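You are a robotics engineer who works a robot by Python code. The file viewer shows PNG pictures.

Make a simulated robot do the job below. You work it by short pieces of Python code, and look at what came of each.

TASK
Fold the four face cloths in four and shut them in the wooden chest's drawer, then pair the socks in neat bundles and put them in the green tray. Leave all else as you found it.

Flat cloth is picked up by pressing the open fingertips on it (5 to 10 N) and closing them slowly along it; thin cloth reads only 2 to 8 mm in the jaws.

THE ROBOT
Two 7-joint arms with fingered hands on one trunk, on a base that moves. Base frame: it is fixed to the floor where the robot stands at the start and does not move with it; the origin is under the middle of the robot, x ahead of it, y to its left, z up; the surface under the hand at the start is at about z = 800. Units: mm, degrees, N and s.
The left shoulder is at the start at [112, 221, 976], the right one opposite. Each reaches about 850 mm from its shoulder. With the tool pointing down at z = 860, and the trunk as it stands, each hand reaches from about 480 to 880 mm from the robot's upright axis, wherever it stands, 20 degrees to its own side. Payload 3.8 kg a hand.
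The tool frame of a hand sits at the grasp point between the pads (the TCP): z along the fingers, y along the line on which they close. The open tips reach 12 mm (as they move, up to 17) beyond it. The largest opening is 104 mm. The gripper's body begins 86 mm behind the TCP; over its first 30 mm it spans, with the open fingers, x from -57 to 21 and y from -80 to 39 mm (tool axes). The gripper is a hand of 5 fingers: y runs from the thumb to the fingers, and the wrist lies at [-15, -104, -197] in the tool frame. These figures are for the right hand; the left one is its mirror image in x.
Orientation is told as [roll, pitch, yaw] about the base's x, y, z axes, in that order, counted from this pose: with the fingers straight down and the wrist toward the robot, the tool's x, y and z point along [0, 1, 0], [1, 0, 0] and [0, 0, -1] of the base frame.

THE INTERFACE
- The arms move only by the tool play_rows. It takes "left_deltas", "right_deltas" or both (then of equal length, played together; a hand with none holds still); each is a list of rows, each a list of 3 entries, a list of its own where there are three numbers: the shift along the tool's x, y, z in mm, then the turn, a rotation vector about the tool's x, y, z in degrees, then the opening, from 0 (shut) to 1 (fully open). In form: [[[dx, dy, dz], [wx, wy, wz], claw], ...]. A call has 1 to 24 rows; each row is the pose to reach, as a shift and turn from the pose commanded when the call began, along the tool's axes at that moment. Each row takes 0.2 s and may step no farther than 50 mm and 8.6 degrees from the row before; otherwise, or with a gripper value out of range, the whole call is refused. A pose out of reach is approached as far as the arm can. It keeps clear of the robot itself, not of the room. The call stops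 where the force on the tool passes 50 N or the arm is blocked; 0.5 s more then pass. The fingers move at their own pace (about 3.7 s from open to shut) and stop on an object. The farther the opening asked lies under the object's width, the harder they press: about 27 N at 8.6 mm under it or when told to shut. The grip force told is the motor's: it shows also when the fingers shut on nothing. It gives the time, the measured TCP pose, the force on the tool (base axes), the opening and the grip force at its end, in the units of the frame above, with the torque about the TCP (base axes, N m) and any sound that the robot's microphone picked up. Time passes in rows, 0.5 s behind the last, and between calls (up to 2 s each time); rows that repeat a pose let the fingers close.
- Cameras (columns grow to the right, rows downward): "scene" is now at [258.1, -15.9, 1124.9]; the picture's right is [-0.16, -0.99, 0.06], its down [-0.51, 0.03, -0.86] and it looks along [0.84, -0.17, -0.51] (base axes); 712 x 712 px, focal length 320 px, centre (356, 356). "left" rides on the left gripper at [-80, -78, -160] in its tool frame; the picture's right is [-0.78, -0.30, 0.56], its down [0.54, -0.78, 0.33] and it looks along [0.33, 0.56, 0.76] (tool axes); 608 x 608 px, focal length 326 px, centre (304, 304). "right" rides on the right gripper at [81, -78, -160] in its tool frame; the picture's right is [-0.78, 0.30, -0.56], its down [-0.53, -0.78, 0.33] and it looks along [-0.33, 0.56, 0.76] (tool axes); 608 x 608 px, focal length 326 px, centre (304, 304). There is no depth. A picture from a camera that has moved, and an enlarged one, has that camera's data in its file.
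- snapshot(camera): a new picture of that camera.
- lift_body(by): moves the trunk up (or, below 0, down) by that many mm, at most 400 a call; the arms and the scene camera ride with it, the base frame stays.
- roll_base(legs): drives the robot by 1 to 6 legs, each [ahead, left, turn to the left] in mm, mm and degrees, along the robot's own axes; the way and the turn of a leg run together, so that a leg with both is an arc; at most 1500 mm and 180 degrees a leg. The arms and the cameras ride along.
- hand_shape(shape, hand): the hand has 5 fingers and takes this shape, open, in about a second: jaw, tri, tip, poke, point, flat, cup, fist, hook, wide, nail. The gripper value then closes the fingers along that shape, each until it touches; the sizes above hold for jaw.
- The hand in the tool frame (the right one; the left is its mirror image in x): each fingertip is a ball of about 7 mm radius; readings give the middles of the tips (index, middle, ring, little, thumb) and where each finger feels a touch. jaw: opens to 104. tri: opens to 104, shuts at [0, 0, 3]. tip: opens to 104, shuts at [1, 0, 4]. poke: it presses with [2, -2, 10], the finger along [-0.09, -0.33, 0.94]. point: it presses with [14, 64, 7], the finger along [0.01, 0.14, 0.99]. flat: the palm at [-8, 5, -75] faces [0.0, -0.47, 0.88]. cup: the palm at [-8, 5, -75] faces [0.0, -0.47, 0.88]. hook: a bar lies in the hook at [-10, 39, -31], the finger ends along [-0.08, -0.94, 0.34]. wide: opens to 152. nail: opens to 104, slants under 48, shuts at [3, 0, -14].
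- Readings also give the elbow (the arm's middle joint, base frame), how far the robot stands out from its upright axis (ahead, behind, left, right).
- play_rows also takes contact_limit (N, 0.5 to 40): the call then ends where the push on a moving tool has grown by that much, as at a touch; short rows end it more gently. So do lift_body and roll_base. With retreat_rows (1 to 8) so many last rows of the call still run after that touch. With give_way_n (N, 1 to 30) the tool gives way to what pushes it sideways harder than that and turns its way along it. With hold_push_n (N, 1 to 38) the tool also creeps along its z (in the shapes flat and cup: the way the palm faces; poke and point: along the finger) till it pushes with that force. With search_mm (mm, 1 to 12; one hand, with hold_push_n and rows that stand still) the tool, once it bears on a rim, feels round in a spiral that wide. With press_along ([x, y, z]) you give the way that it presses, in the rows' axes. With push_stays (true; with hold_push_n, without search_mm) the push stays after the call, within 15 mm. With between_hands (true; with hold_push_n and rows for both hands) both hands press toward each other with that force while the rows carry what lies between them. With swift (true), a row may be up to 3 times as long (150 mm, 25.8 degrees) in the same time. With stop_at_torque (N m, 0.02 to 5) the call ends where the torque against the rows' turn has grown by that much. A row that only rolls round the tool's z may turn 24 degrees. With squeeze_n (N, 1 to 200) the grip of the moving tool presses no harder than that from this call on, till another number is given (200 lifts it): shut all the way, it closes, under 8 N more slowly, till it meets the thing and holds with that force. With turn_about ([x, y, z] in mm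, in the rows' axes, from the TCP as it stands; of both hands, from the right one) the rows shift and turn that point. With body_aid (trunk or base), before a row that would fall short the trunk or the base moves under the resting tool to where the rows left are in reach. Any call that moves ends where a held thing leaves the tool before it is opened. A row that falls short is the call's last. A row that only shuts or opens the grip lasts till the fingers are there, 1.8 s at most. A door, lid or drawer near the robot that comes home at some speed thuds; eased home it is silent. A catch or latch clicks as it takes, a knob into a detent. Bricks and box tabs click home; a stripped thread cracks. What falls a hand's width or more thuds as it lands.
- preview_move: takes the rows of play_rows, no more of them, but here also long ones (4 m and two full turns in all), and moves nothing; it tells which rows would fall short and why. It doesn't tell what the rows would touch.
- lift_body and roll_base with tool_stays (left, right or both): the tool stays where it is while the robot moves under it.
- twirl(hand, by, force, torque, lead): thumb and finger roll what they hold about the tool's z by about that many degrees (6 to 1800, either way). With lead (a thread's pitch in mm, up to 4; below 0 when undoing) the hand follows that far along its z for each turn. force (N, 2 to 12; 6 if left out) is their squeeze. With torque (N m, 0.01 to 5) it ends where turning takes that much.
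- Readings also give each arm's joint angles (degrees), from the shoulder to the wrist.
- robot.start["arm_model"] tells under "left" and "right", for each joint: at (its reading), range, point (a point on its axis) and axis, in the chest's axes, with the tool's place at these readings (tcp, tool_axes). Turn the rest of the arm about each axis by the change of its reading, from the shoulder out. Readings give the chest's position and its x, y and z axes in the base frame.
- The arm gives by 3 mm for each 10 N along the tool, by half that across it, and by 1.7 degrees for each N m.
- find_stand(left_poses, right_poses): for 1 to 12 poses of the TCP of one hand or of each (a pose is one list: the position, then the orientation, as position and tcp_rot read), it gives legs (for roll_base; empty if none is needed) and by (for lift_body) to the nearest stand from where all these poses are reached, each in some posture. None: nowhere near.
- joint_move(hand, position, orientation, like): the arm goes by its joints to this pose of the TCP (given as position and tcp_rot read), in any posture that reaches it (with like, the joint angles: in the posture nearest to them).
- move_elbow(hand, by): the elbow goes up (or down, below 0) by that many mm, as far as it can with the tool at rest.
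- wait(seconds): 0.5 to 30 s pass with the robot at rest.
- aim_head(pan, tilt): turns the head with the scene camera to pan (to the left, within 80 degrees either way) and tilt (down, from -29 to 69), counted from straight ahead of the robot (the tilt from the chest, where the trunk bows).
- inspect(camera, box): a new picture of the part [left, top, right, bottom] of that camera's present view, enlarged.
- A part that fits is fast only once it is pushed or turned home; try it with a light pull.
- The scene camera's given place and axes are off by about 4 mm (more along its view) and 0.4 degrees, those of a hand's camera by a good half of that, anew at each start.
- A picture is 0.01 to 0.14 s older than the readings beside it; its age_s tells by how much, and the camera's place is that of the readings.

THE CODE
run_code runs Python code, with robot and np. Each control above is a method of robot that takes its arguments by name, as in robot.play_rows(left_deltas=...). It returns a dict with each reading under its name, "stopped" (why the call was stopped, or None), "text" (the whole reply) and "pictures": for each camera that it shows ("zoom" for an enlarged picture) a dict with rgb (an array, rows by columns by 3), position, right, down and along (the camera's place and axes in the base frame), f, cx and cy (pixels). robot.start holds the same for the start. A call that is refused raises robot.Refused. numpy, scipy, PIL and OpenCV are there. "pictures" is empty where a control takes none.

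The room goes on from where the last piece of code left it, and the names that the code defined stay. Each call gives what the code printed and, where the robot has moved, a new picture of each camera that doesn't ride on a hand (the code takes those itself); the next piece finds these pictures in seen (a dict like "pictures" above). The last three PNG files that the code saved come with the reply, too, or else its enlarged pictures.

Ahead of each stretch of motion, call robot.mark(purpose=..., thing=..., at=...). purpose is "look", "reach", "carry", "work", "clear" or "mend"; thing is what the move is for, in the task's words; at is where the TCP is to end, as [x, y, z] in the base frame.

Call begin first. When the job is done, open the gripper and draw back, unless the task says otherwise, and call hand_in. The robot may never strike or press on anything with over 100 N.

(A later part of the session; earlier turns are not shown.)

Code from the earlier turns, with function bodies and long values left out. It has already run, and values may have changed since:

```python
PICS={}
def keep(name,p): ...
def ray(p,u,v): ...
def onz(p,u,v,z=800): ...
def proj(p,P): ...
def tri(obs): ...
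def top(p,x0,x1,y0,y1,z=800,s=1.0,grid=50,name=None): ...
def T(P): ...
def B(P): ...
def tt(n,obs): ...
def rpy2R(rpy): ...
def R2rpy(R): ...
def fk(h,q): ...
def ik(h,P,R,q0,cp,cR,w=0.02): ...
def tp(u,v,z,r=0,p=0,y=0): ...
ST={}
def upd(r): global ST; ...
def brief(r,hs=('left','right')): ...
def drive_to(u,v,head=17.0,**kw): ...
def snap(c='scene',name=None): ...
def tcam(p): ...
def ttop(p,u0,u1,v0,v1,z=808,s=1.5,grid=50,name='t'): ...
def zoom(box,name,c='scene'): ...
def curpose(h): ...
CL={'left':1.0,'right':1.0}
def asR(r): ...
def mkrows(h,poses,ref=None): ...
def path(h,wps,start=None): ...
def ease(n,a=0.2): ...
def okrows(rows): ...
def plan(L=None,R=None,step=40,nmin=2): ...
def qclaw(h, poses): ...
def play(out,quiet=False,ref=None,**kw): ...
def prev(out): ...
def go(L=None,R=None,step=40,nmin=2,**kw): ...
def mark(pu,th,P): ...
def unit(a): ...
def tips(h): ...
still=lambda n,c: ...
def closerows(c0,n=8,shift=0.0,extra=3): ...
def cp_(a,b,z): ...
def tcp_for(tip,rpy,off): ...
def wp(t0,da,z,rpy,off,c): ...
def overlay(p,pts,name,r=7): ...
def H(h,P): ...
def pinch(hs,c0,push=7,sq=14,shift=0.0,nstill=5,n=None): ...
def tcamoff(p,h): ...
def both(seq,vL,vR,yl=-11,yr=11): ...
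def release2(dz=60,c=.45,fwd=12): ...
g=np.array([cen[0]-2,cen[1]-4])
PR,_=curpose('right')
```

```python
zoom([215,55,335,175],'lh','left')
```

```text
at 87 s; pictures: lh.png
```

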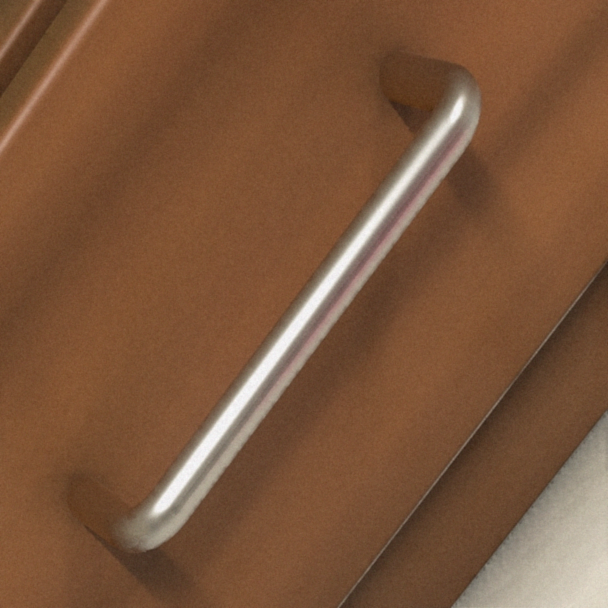

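```python
tt('post L base',[('zh',134,208),('lh',84,500)]);tt('post R base',[('zh',552,208),('lh',398,78)])
tt('bar L',[('zh',120,266),('lh',140,545)]);tt('bar R',[('zh',543,266),('lh',472,92)])
ps=snap();pl_=PICS['l']
def onu(p,a,b,u):
    o,d=ray(tcam(p),a,b);return o+d*(u-o[0])/d[0]
print('foot',T(onz(PICS['zh'],300,533,803)))
print('panel bottom',onu(PICS['zh'],300,445,632))
```

```text
post L base [ 641.7 -327.1  922.5] [0.5 0.5]
post R base [ 638.9 -447.1  924.2] [0.7 0.7]
bar L [ 614.6 -326.8  918.5] [0.2 0.2]
bar R [ 603.2 -446.4  925.7] [1.3 1.3]
foot [ 660.6 -357.9  803. ]
panel bottom [ 632.  -367.2  852. ]
at 87 s; pictures: none, as the robot has not moved
```

```python
oH=[0,-65,0]
pl=plan(L=[([440,-340,955],[0,-35,-8],.42),([550,-384,945],oH,.40)],R=[([325,-620,985],None,None),([335,-740,1010],[0,0,85],None)],step=36)
print(len(pl['left']));r=prev(pl)
if 'every row' in r['text']:
    mark('reach',"wooden chest's drawer",[550,-384,945])
    play(pl);snap('left','l');zoom([265,205,355,295],'zh')
```

```text
13
preview: every row is in reach
left fingertips at the last pose, as now bent (base frame): [[655.0, -207.0, 970.0], [651.0, -191.0, 971.0], [642.0, -177.0, 973.0], [628.0, -164.0, 980.0], [628.0, -208.0, 916.0]]
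right fingertips at the last pose, as now bent (base frame): [[526.0, -597.0, 1006.0], [542.0, -595.0, 1008.0], [561.0, -596.0, 1010.0], [575.0, -591.0, 1023.0], [535.0, -617.0, 1009.0]]
t 89.9 stopped: None
  L uvz [ 549.6 -383.5  944.2] rpy [  0.5 -64.8  -0.3] F [-0.1  0.3 -0.5] op 42.2 gf 0.1 q [ 44  12 -33  74 -71 -27  93]
  R uvz [ 333.7 -739.4 1010.3] rpy [-0.1  0.  85.1] F [ 0.1  0.1 -0.3] op 10.2 gf 16.0 q [ 84  50 -53  78 107 -93 -57]
   > left joints allow a turn about the tool's z of: [320.0, -160.0]
   > right joints allow a turn about the tool's z of: [240.0, -60.0]
at 91 s; pictures: scene, l.png, zh.png
```

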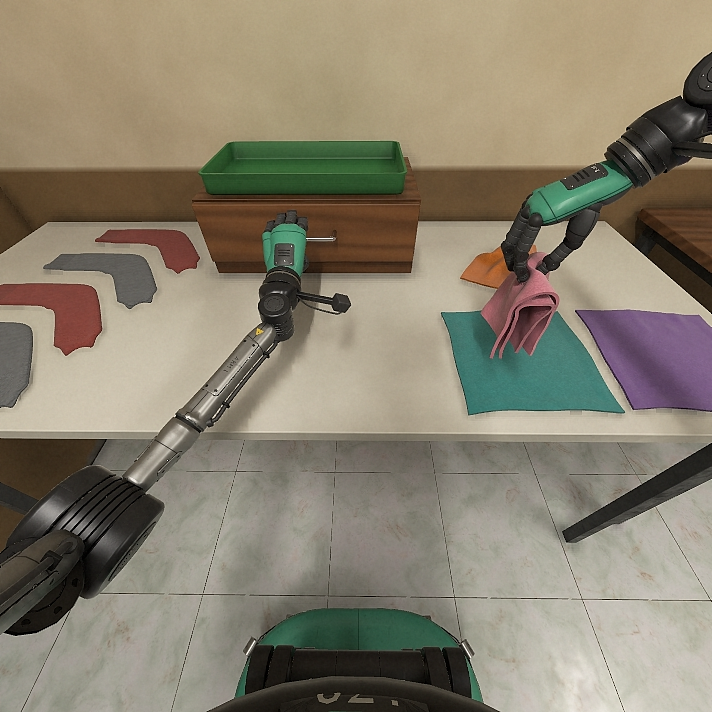

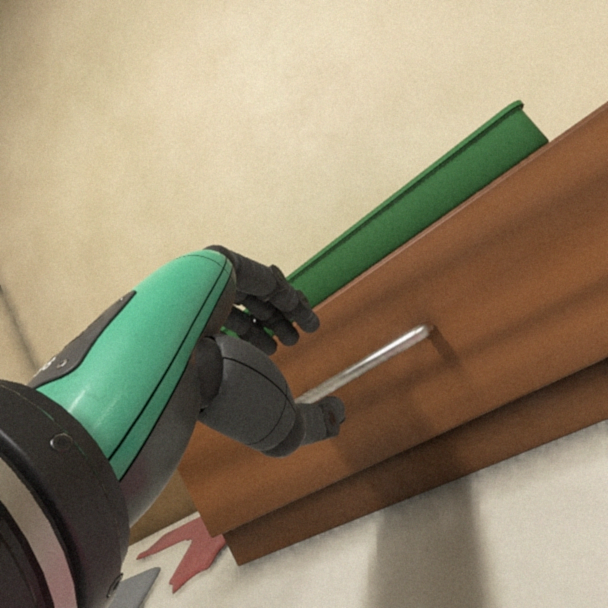

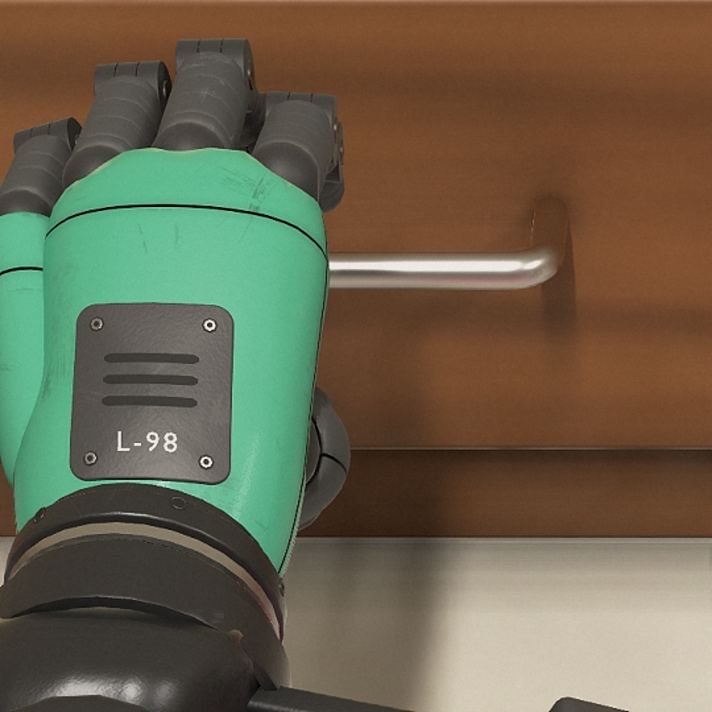

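```python
zoom([380,290,460,370],'lh2','left')
def plane_hit(p1,a1,b1,a2,b2,p2,c,d):
    o,d1=ray(p1,a1,b1);_,d2=ray(p1,a2,b2);n=np.cross(d1,d2);o2,e=ray(p2,c,d)
    return T(o2+e*((o-o2)@n)/(e@n))
print(plane_hit(PICS['l'],305,400,415,337,PICS['zh'],400,271))
print(plane_hit(PICS['l'],305,400,415,337,PICS['lh'],300,325))
print(T(PICS['l']['position']), T(onz(PICS['l'],240,566,803)),T(onz(PICS['l'],600,422,803)))
```

```text
[ 604.6 -406.8  923.2]
[ 609.8 -387.2  922.7]
[ 372.5 -466.   940.5] [ 658.9 -147.7  803. ] [ 668.  -506.6  803. ]
at 91 s; pictures: lh2.png
```

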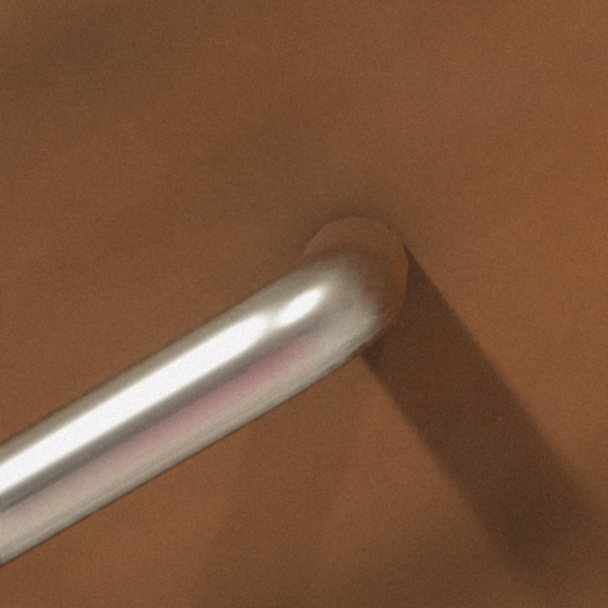

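```python
mark('reach',"wooden chest's drawer",[609,-391,922])
go(L=[([585,-390,932],None,.33),([609,-391,922],None,.33)],step=14)
r=robot.play_rows(left_deltas=still(2,0.0),squeeze_n=30);brief(r,('left',));CL['left']=0;print(r['left_fingertips'])
snap('left','l0_')
PL,_=curpose('left')
mark('work',"wooden chest's drawer",PL+[-200,0,0])
r=go(L=[(PL+[-40,0,0],None,None)],step=6,contact_limit=25)
snap('left','l')
```

```text
t 92.6 stopped: None
  L uvz [ 609.1 -391.5  922.3] rpy [  0.6 -64.8  -0.4] F [ 0.1  0.5 -0.3] op 33.8 gf 0.1 q [ 60   7 -44  45 -89 -29 123]
   > left joints allow a turn about the tool's z of: [80.0, -60.0]
t 95.1 stopped: None
  L uvz [ 611.4 -390.4  920. ] rpy [  2.9 -64.6  -2.4] F [ 6.   0.2 -0.3] op 0.0 gf 26.7 q [ 60   7 -44  44 -89 -29 123]
   > left_mean force: [1.62, 0.88, -0.36]
   > left_touch: [[-5.9, 5.0, -3.0], [10.4, 3.9, -1.9], [27.5, 5.3, -3.2], [43.0, 4.4, -8.2], [-1.4, -3.2, -4.3]]
   > right_mean force: [0.2, 0.02, -0.34]
   > left joints allow a turn about the tool's z of: [80.0, -60.0]
[[-5.5, 6.0, 2.6], [10.8, 3.8, 3.8], [27.7, 9.1, 1.0], [42.4, 7.6, -11.9], [-0.7, -5.5, 2.4]]
t 97.8 stopped: None
  L uvz [ 575.2 -390.6  919. ] rpy [  3.3 -64.5  -2.8] F [13.8 -1.3 -0.4] op 0.0 gf 26.9 q [ 51  11 -39  62 -80 -29 107]
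   > left_touch: [[-3.1, 6.8, -3.6], [10.2, 5.8, -1.7], [26.5, 6.5, -2.8], [44.0, 4.4, -8.1], [0.3, -1.7, -4.3]]
   > left joints allow a turn about the tool's z of: [320.0, -150.0]
at 98 s; pictures: scene, l0_.png, l.png
```

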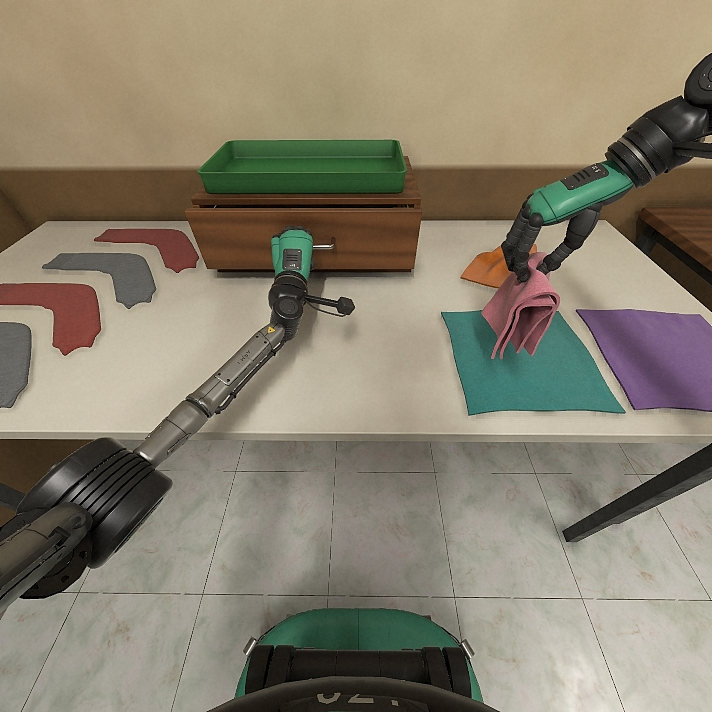

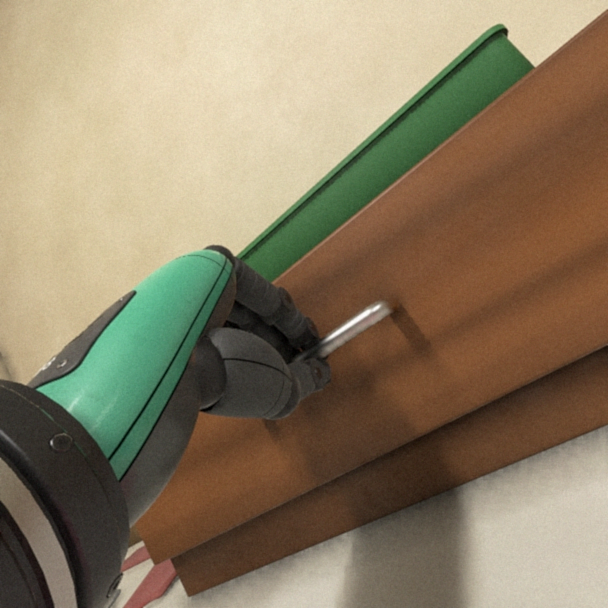

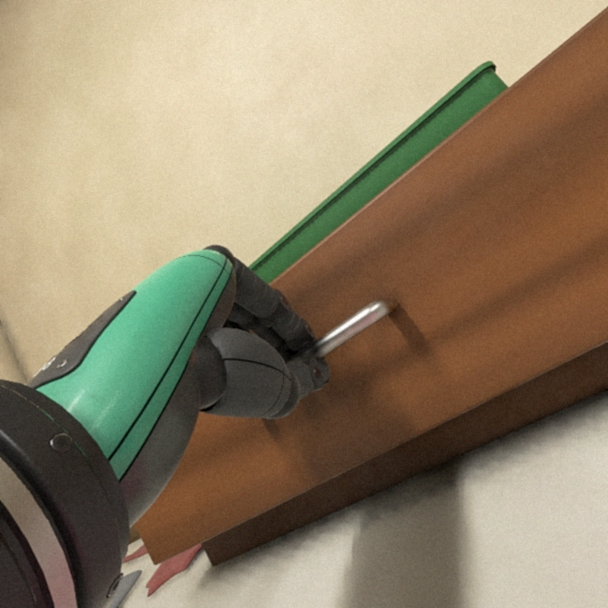

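```python
PL,_=curpose('left');Ra=rpy2R(oH)
poses=[(PL+[-d,0,0],Ra,0.0) for d in np.linspace(10,170,17)]
r=play({'left':poses},ref={'left':(PL,Ra)},contact_limit=9,give_way_n=4)
zoom([150,160,470,480],'z')
```

```text
t 105.1 stopped: None
  L uvz [ 406.8 -387.4  917.1] rpy [  8.6 -63.7  -6.5] F [14.2  4.5 -0.6] op 0.0 gf 26.9 q [ 22  23 -36 107 -66 -40  80]
   > left_touch: [[-8.8, 8.1, -3.8], [11.3, 5.0, -2.3], [27.3, 5.9, -2.9], [44.6, 4.4, -8.6], [-0.9, -0.6, -4.5]]
   > left joints allow a turn about the tool's z of: [310.0, -70.0]
at 105 s; pictures: scene, z.png
```

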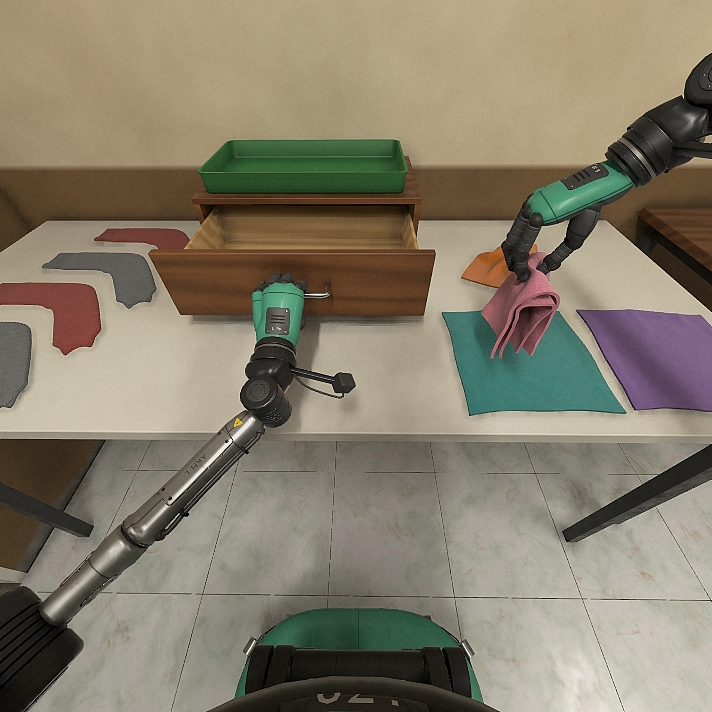

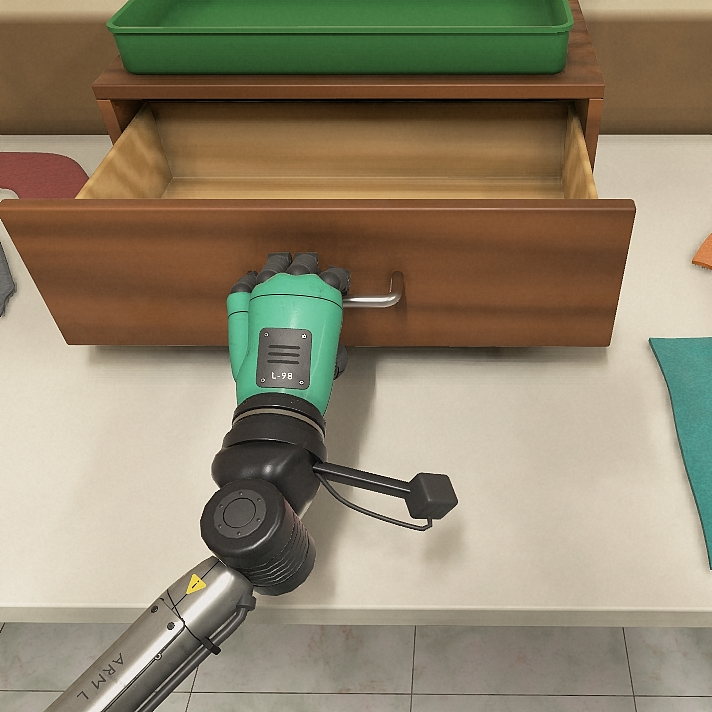

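```python
PL,_=curpose('left');Ra=rpy2R(oH)
mark('clear',"wooden chest's drawer",PL+[-50,0,20])
poses=[(PL+[d,0,0],Ra,c) for d,c in[(2,.12),(4,.2),(4,.27),(4,.33),(0,.36),(-15,.40)]]
r=play({'left':poses},ref={'left':(PL,Ra)})
pl=plan(L=[([345,-380,945],[0,-58,0],None),([290,-300,1030],[0,-25,-10],None),([280,-240,1075],[0,-10,-15],None)],
        R=[([300,-640,1060],[0,0,50],None),([270,-490,1078],[0,0,0],None)],step=40)
print(len(pl['left']));r=prev(pl)
```

```text
t 107.4 stopped: None
  L uvz [ 384.  -391.1  923. ] rpy [  7.8 -64.2  -6.1] F [ 0.2  0.3 -0.6] op 40.0 gf 0.0 q [ 19  24 -36 111 -66 -41  79]
   > left joints allow a turn about the tool's z of: [310.0, -70.0]
14
preview: every row is in reach
left fingertips at the last pose, as now bent (base frame): [[367.0, -153.0, 1076.0], [367.0, -136.0, 1076.0], [365.0, -119.0, 1080.0], [365.0, -104.0, 1093.0], [312.0, -149.0, 1068.0]]
right fingertips at the last pose, as now bent (base frame): [[414.0, -379.0, 1074.0], [418.0, -395.0, 1075.0], [418.0, -414.0, 1077.0], [424.0, -427.0, 1090.0], [396.0, -390.0, 1077.0]]
at 107 s; pictures: scene
```

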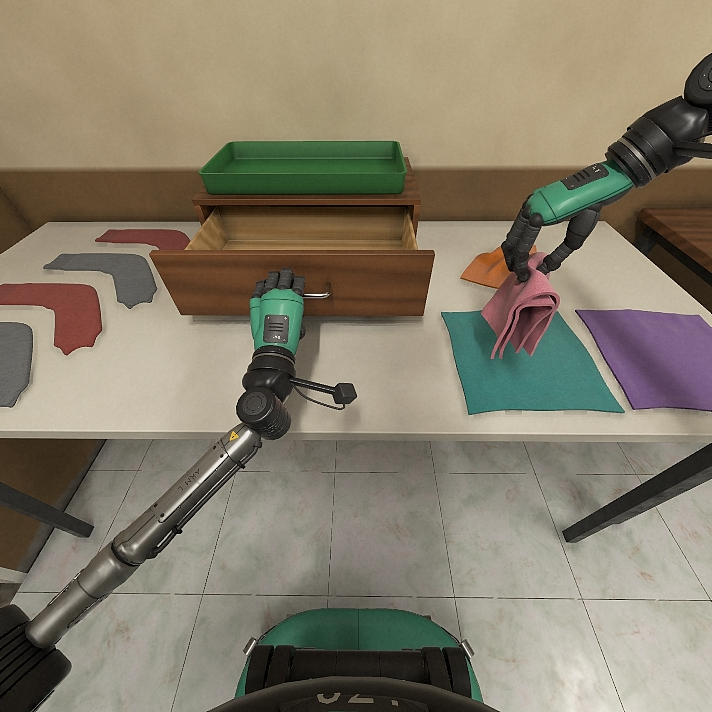

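```python
mark('carry','pink face cloth',[380,-490,1078])
play(pl);print(T(ST['left_elbow']),T(ST['right_elbow']))
if min(ST['left_elbow'][2],ST['right_elbow'][2])>900:
    r=drive_to(-105,-480,17);brief(r)
snap('left','l');snap('right','r')
```

```text
t 110.6 stopped: None
  L uvz [ 281.  -240.8 1074.8] rpy [ -0.1  -9.8 -14.8] F [-0.3  0.4  0.2] op 40.0 gf 0.0 q [ 51  57  -9 124  64 -91  24]
  R uvz [ 271.5 -489.5 1078. ] rpy [-0.3 -0.2 -0.1] F [-0.2 -0.1 -0.2] op 4.3 gf 15.9 q [ 104   24  -71  107   63 -103   75]
   > left joints allow a turn about the tool's z of: [190.0, -160.0]
   > right joints allow a turn about the tool's z of: [110.0, -160.0]
[ -29.5  -32.  1028.8] [ 117.3 -810.  1164. ]
base uv [-108.8 -482.3] 17.1
t 112.9 stopped: None
  L uvz [ 389.2 -223.3 1075.3] rpy [ -0.1  -9.9 -14.6] F [-0.2  0.3  0.2] op 40.0 gf 0.1 q [ 51  58  -9 124  64 -91  24]
  R uvz [ 379.9 -472.4 1077.7] rpy [-0.2 -0.2 -0.2] F [ 0.2 -0.1 -0.4] op 4.3 gf 16.8 q [ 104   24  -71  108   63 -103   76]
at 114 s; pictures: scene, l.png, r.png
```

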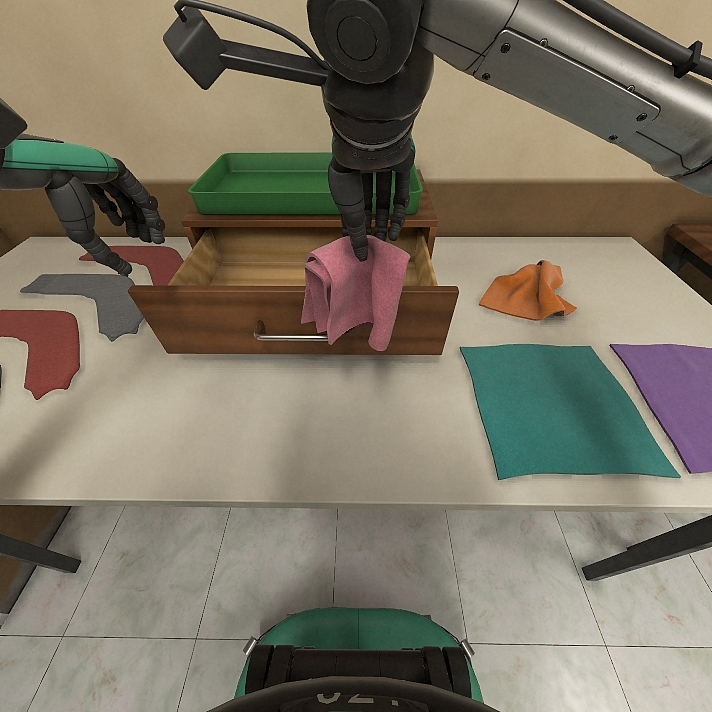

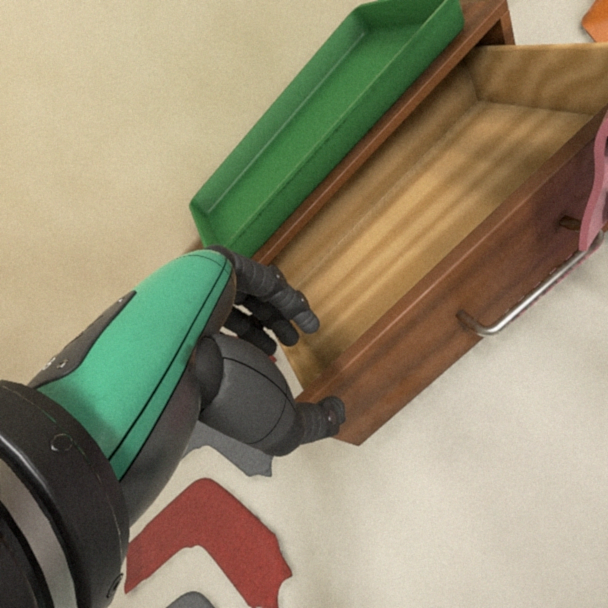

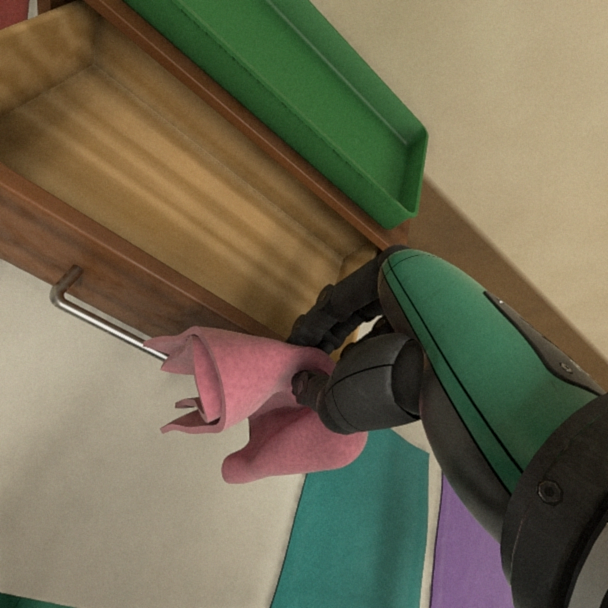

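```python
PICS['sd']=snap();PICS['ro']=tcamoff(PICS['r'],'right')
tt('floor BR',[('l',479,99),('ro',343,260)])
tt('floor BL',[('sd',222,262),('ro',93,64)])
tt('panel top L front',[('sd',128,289),('l',296,404)])
print('panel top R',onu(PICS['sd'],458,290,434),'panel back',T(onz(PICS['sd'],300,286,983)),'chest top front',T(onz(PICS['sd'],250,221,998)))
tt('chest top FR',[('sd',437,220),('l',506,0)])
print('side wall top R',T(onz(PICS['l'],600,43,965)),T(onz(PICS['l'],478,46,965)),T(onz(PICS['sd'],436,286,965)))
print(ST['right_fingertips'])
zoom([285,220,425,360],'z');zoom([130,290,380,540],'r2','right')
```

```text
floor BR [ 690.1 -598.   885.4] [3. 3.]
floor BL [ 695.7 -172.7  875.3] [1.6 1.6]
panel top L front [ 425.3 -164.7  998.9] [6.8 6.8]
panel top R [ 434.  -625.3  987.3] panel back [ 449.1 -394.9  983. ] chest top front [ 631.5 -282.3  998. ]
chest top FR [ 653.1 -631.2  991.4] [0.7 0.7]
side wall top R [ 521.5 -595.5  965. ] [ 671.2 -598.8  965. ] [ 475.7 -604.6  965. ]
[[6.1, 9.2, 4.3], [-10.4, 13.0, 5.7], [-28.6, 7.2, 0.5], [-42.9, 6.7, -12.3], [-7.7, -6.2, 1.2]]
at 114 s; pictures: z.png, r2.png
```

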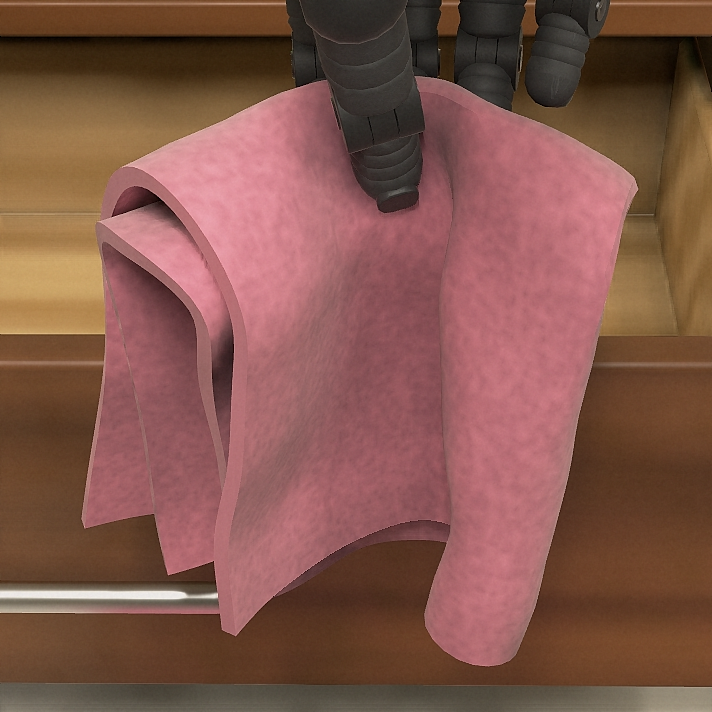

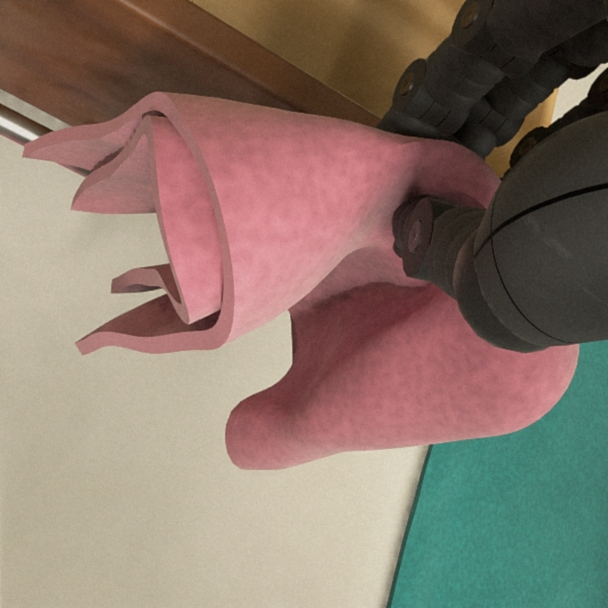

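```python
seq=[(440,1066),(500,1038),(545,990),(576,942),(592,915)]
Rw=[(H('right',[u,-503,z]),[0,0,0],None) for u,z in seq]
pl=plan(R=Rw,step=22);print(len(pl['right']));r=prev(pl)
if 'every row' in r['text']:
    mark('carry','pink face cloth',[592,-503,915])
    play(pl);snap('left','l');snap('right','r')
```

```text
15
preview: every row is in reach
right fingertips at the last pose, as now bent (base frame): [[715.0, -292.0, 909.0], [724.0, -307.0, 908.0], [723.0, -325.0, 912.0], [727.0, -339.0, 925.0], [704.0, -309.0, 912.0]]
t 117.9 stopped: None
  R uvz [ 589.3 -493.7  913.3] rpy [ 0.1 -0.1 -0.3] F [-0.1 -0.1  0. ] op 4.3 gf 15.9 q [ 92  11 -80  60  51 -69  52]
   > right joints allow a turn about the tool's z of: [40.0, -60.0]
at 118 s; pictures: scene, l.png, r.png
```

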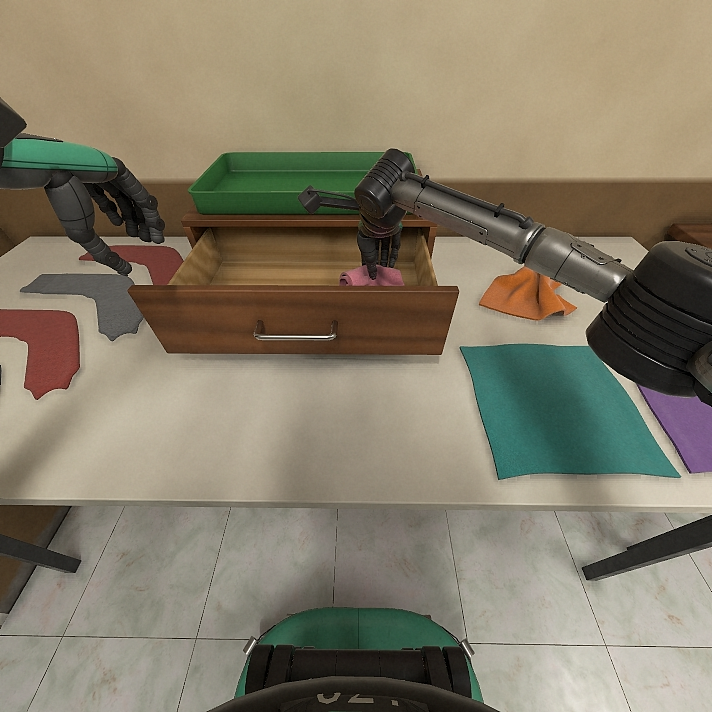

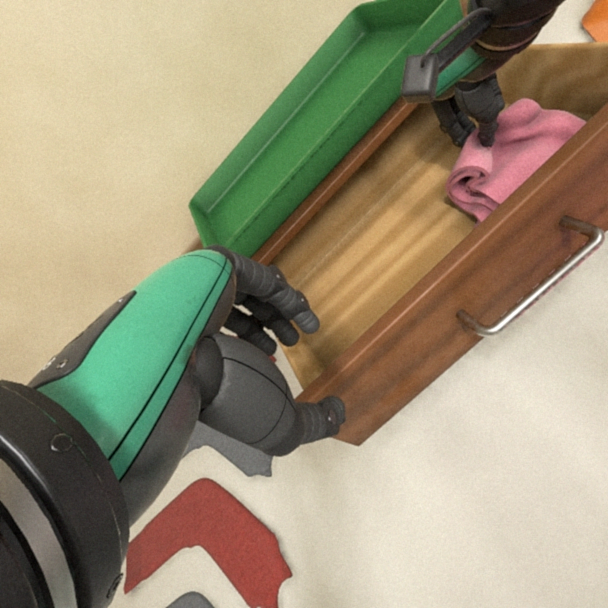

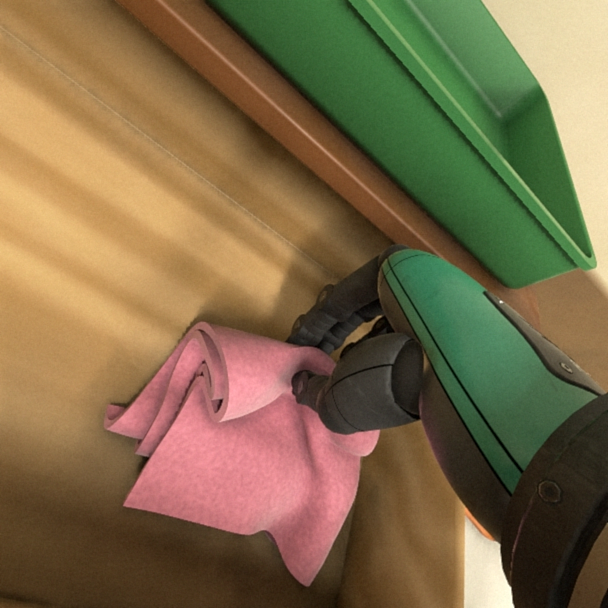

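```python
zoom([80,290,390,600],'r2','right');zoom([430,80,600,250],'l2','left')
ttop(tcamoff(PICS['r'],'right'),440,660,-620,-380,z=890,s=2.5,grid=25,name='t')
```

```text
at 118 s; pictures: r2.png, l2.png, t.png
```

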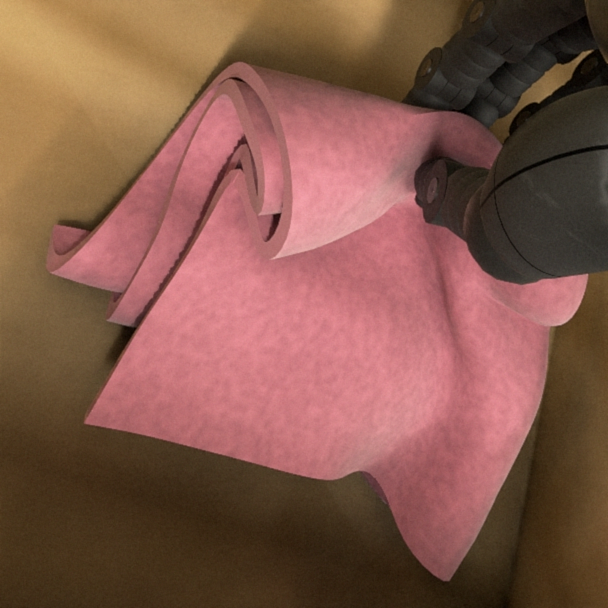

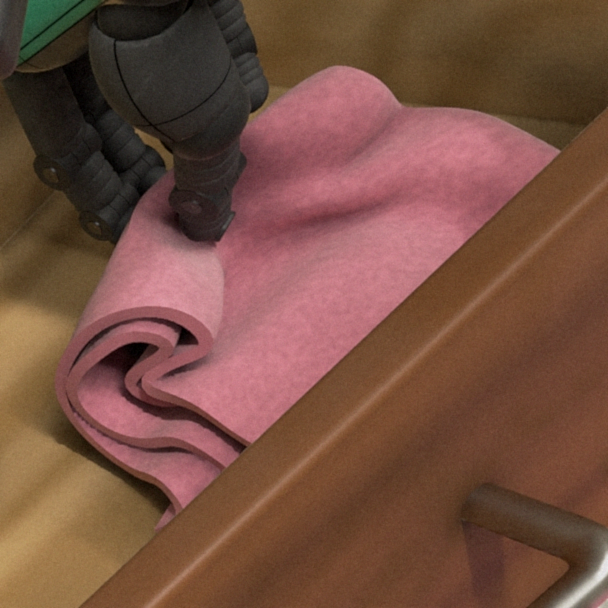

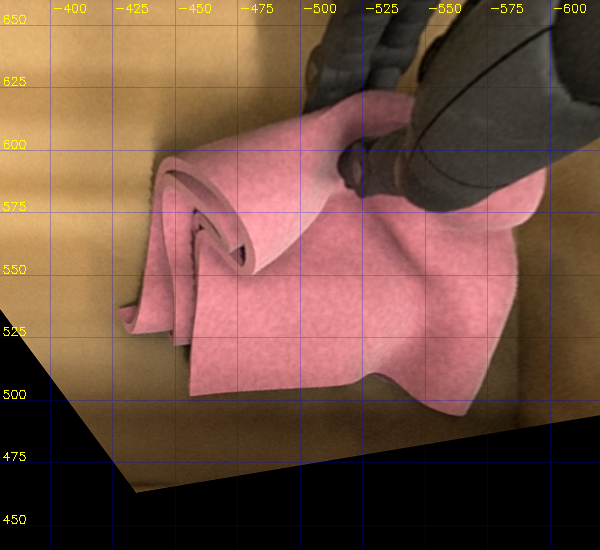

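```python
PR,Ra=curpose('right')
mark('clear','pink face cloth',PR+[-20,0,110])
poses=[(PR+[du,0,dz],rpy2R([0,p_,0]),c) for du,dz,p_,c in [(2,-2,0,.13),(6,-4,-1,.18),(11,-5,-2,.23),(17,-5,-4,.28),(22,-4,-6,.32),(26,-2,-8,.32),(26,6,-8,.32),(20,22,-8,.32),(8,45,-8,.32),(-6,70,-8,.32),(-18,95,-8,.32),(-26,112,-8,.32)]]
r=play({'right':poses},contact_limit=None) if False else play({'right':poses})
snap('right','r');zoom([430,80,600,250],'l2','left')
```

```text
t 120.9 stopped: None
  R uvz [ 563.7 -494.4 1025.5] rpy [-0.4 -8.   0.4] F [0.3 0.1 0. ] op 33.5 gf 0.1 q [100  18 -78  76  50 -78  57]
   > right joints allow a turn about the tool's z of: [70.0, -90.0]
at 121 s; pictures: scene, r.png, l2.png
```

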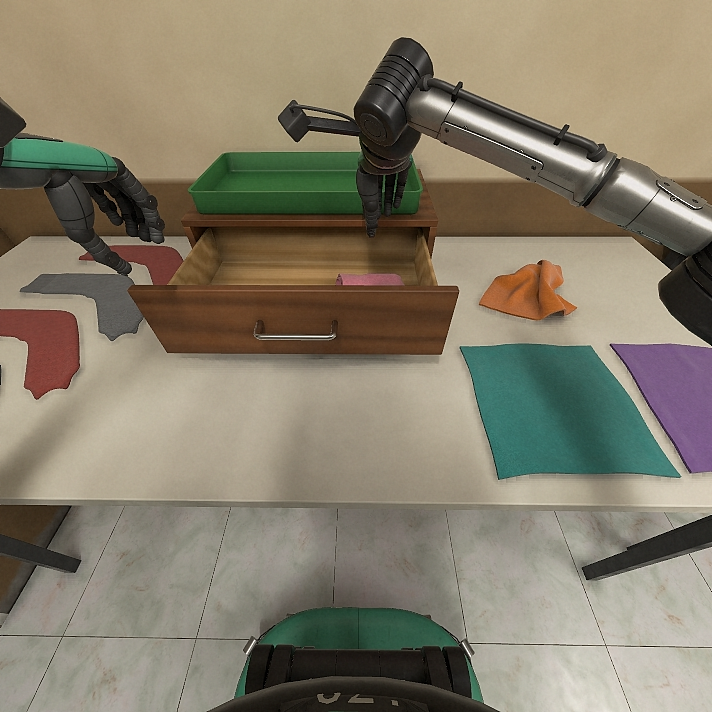

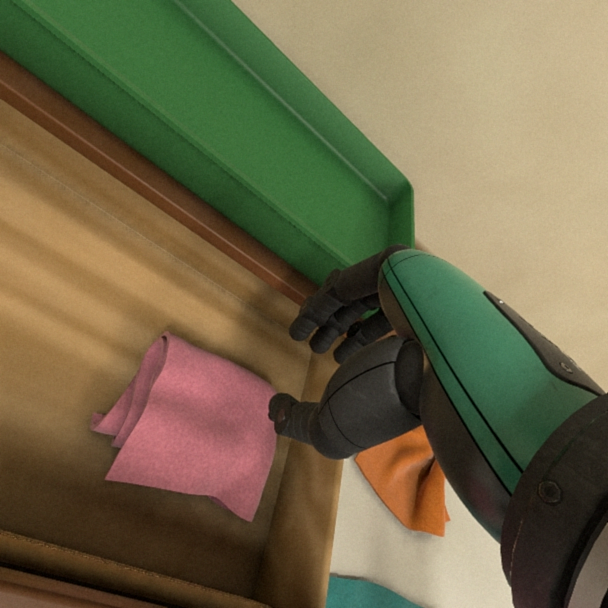

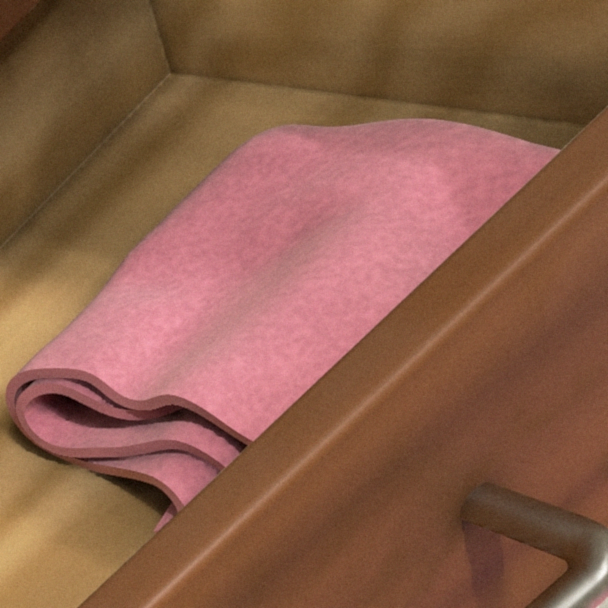

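```python
zoom([70,310,300,540],'r2','right')
ro=tcamoff(PICS['r'],'right')
X,e=tri([(ro,309,356),(PICS['l'],479,99)]);print('floor corner',T(X),e)
ttop(ro,440,700,-620,-380,z=888,s=2.5,grid=25,name='t')
```

```text
floor corner [ 668.9 -581.   904.7] [1.487401035213468, 1.4874010352135694]
at 121 s; pictures: r2.png, t.png
```

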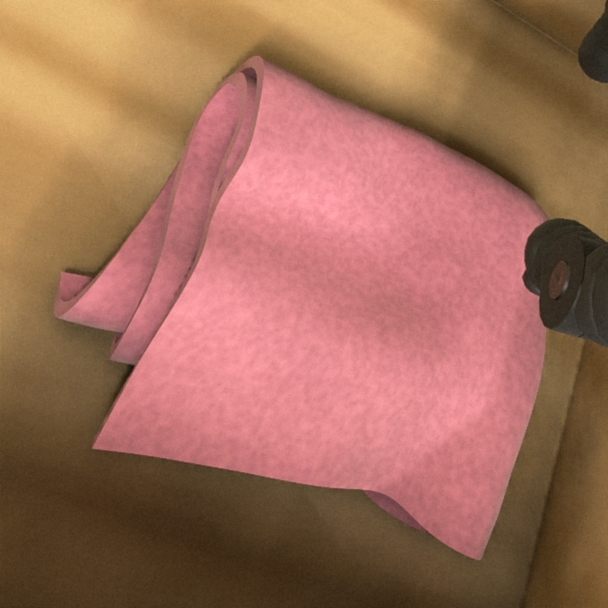

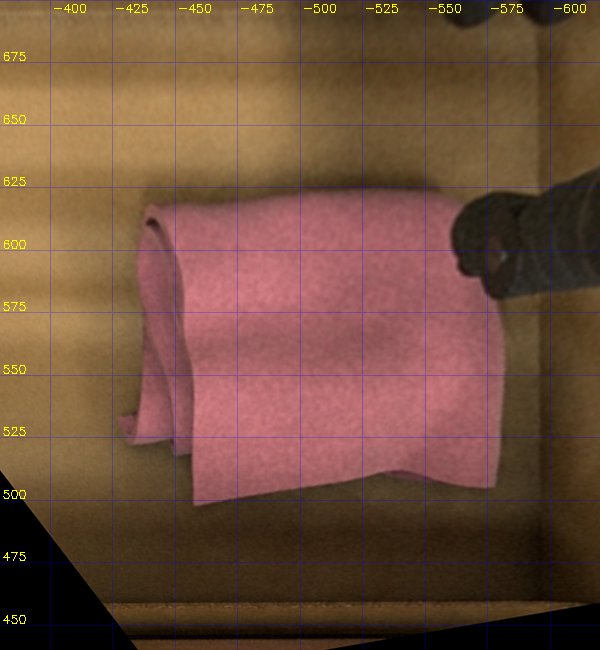

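```python
mark('mend','pink face cloth',[597,-507,903])
r=go(R=[([575,-497,975],[0,-8,0],.45),([590,-497,940],[0,-5,0],.54),([596,-497,920],[0,-2,0],.54)],step=16)
snap('right','r0_')
r=go(R=[([596,-497,896],None,None)],step=5,contact_limit=2)
print(tips('right'))
snap('right','r');zoom([430,80,600,250],'l2','left')
```

```text
t 123.0 stopped: None
  R uvz [ 595.8 -496.2  919.2] rpy [ 0.1 -1.8 -0.1] F [0.3 0.1 0. ] op 55.2 gf 0.1 q [ 92  12 -81  60  51 -68  52]
   > right joints allow a turn about the tool's z of: [40.0, -60.0]
t 124.5 stopped: None
  R uvz [ 595.6 -497.3  896.7] rpy [ 0.1 -1.9 -0.1] F [0.3 0.2 0.5] op 55.5 gf 0.0 q [ 90  12 -82  59  49 -66  53]
   > right joints allow a turn about the tool's z of: [40.0, -60.0]
[[ 630.6 -490.9  894. ]
 [ 631.4 -507.3  893.4]
 [ 631.8 -525.5  897.6]
 [ 633.4 -541.4  910. ]
 [ 559.7 -497.   892.3]]
at 125 s; pictures: scene, r0_.png, r.png, l2.png
```

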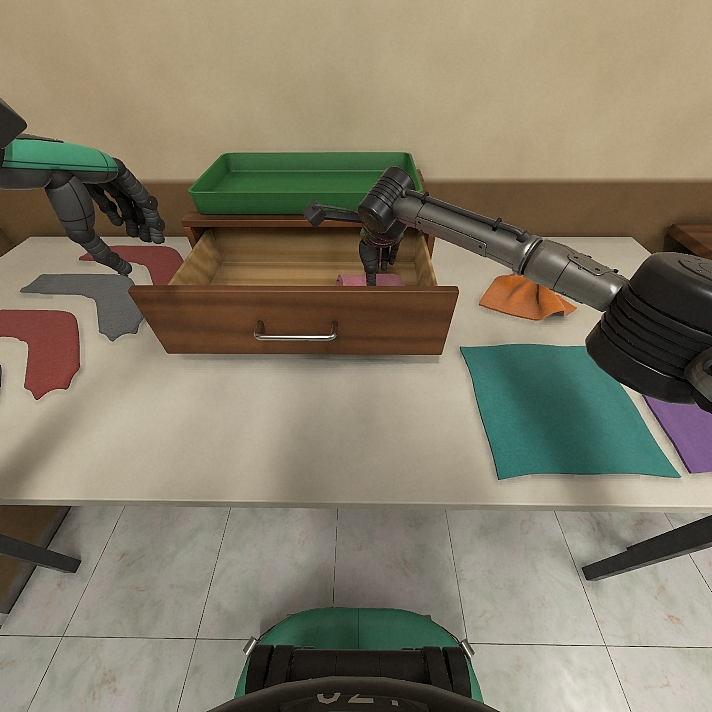

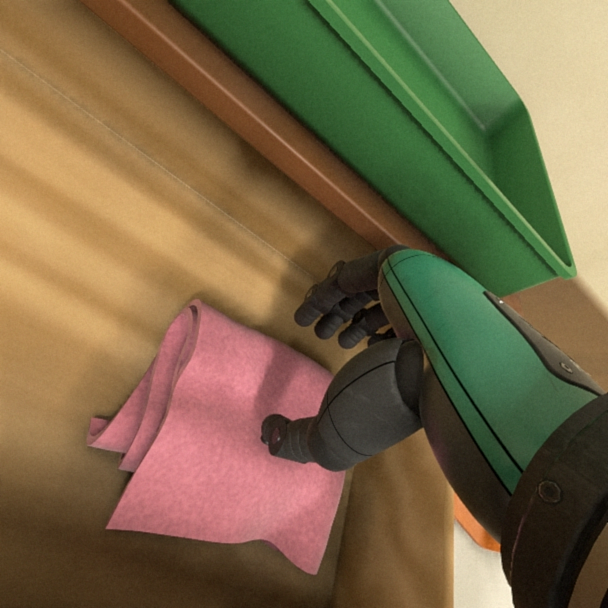

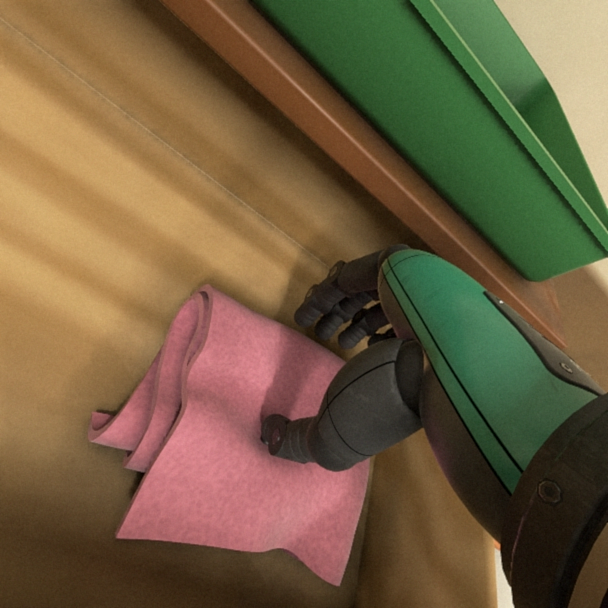

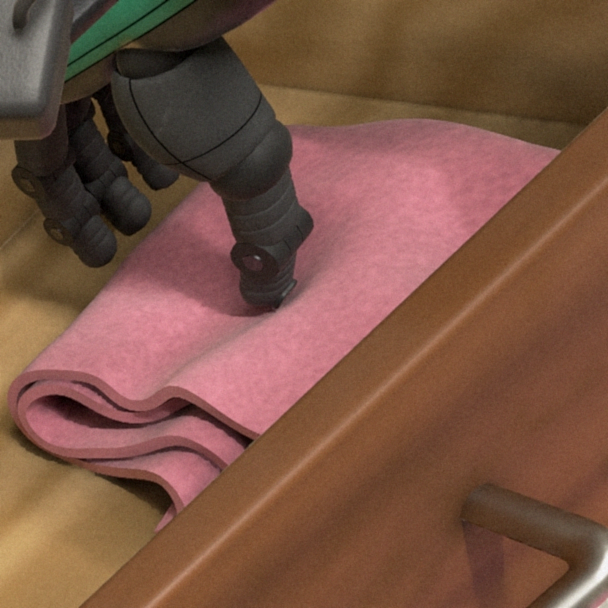

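```python
mark('mend','pink face cloth',[580,-507,892])
r=go(R=[([580,-497,896],[0,9,0],.38)],step=8,nmin=5)
print(tips('right'));zoom([430,80,600,250],'l1','left')
pinch(('right',),.38,push=4,sq=14,nstill=4)
snap('right','r');zoom([430,80,600,250],'l2','left')
```

```text
t 126.7 stopped: None
  R uvz [ 580.6 -496.5  895.3] rpy [0.1 9.1 0. ] F [ 0.4 -0.   0.1] op 38.1 gf 0.2 q [ 91   6 -78  48  58 -72  43]
   > right joints allow a turn about the tool's z of: [30.0, -50.0]
[[ 606.6 -490.3  887.8]
 [ 607.  -507.4  887.7]
 [ 606.9 -524.4  890.6]
 [ 611.3 -539.3  902.5]
 [ 554.5 -496.3  897.6]]
t 133.1 stopped: None
  R uvz [ 578.3 -496.5  882.9] rpy [0. 9. 0.] F [ 1.1 -0.2  3.6] op 14.6 gf 14.4 q [ 90   7 -78  50  57 -71  44]
   > left_mean force: [-0.16, 0.29, -0.01]
   > right_mean force: [0.87, 0.12, 2.29]
   > right joints allow a turn about the tool's z of: [30.0, -50.0]
   right [[6.0, 14.7, 4.0], [-10.6, 13.6, 2.9], [-27.4, 11.8, 0.3], [-44.0, 11.3, -11.0], [1.1, -7.8, 1.2]]
at 133 s; pictures: scene, l1.png, r.png, l2.png
```

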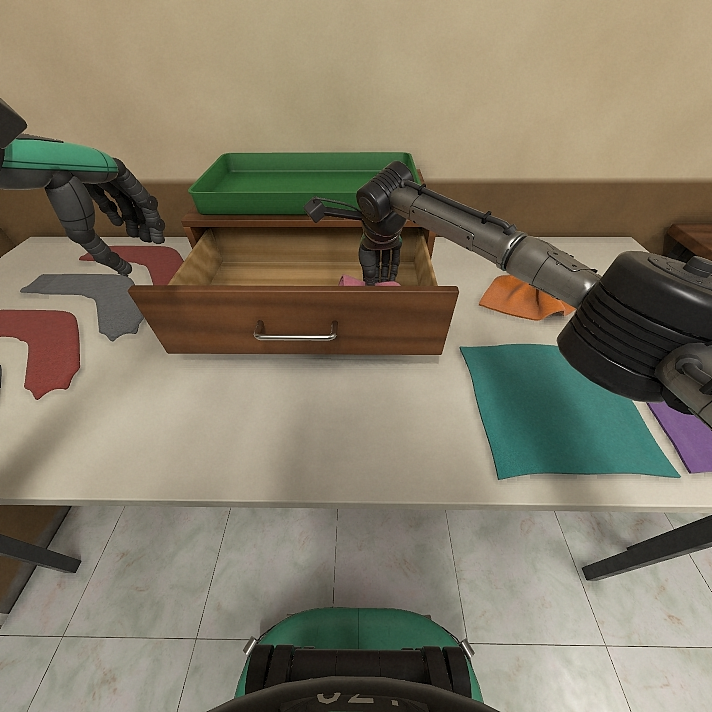

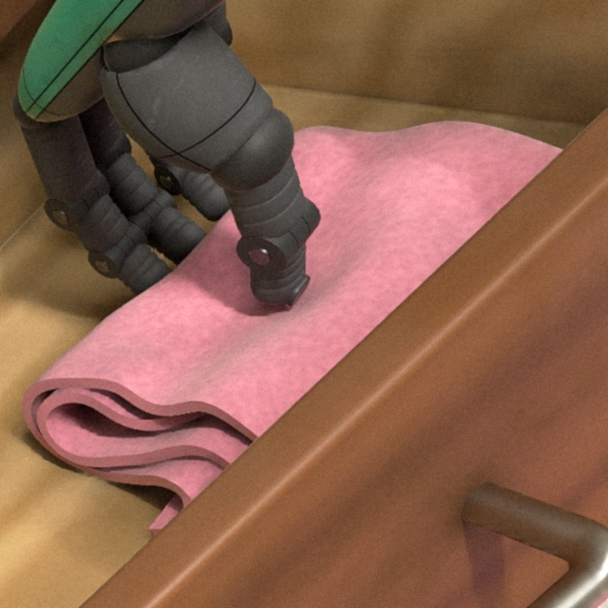

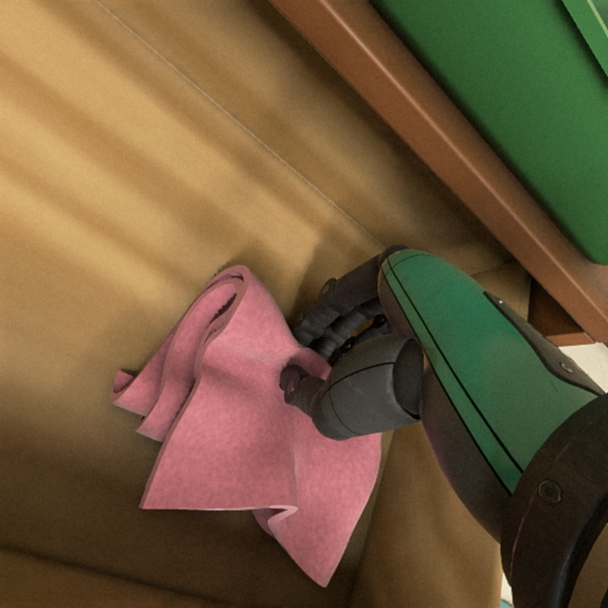

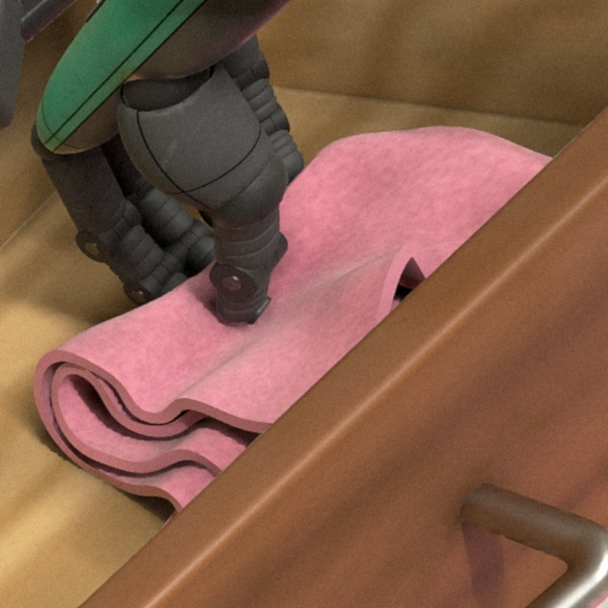

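```python
mark('mend','pink face cloth',[500,-507,1050])
r=go(R=[([572,-497,925],[0,5,0],None),([545,-497,995],[0,0,0],None),([515,-497,1050],[0,0,0],None)],step=20)
snap('right','r');zoom([400,0,608,208],'l2','left');zoom([290,180,450,340],'z')
```

```text
t 135.9 stopped: None
  R uvz [ 514.8 -497.2 1048.5] rpy [-0.2  0.1  0. ] F [ 0.3  0.1 -0.5] op 14.3 gf 14.5 q [101  20 -73  81  57 -88  57]
   > right joints allow a turn about the tool's z of: [70.0, -100.0]
at 138 s; pictures: scene, r.png, l2.png, z.png
```

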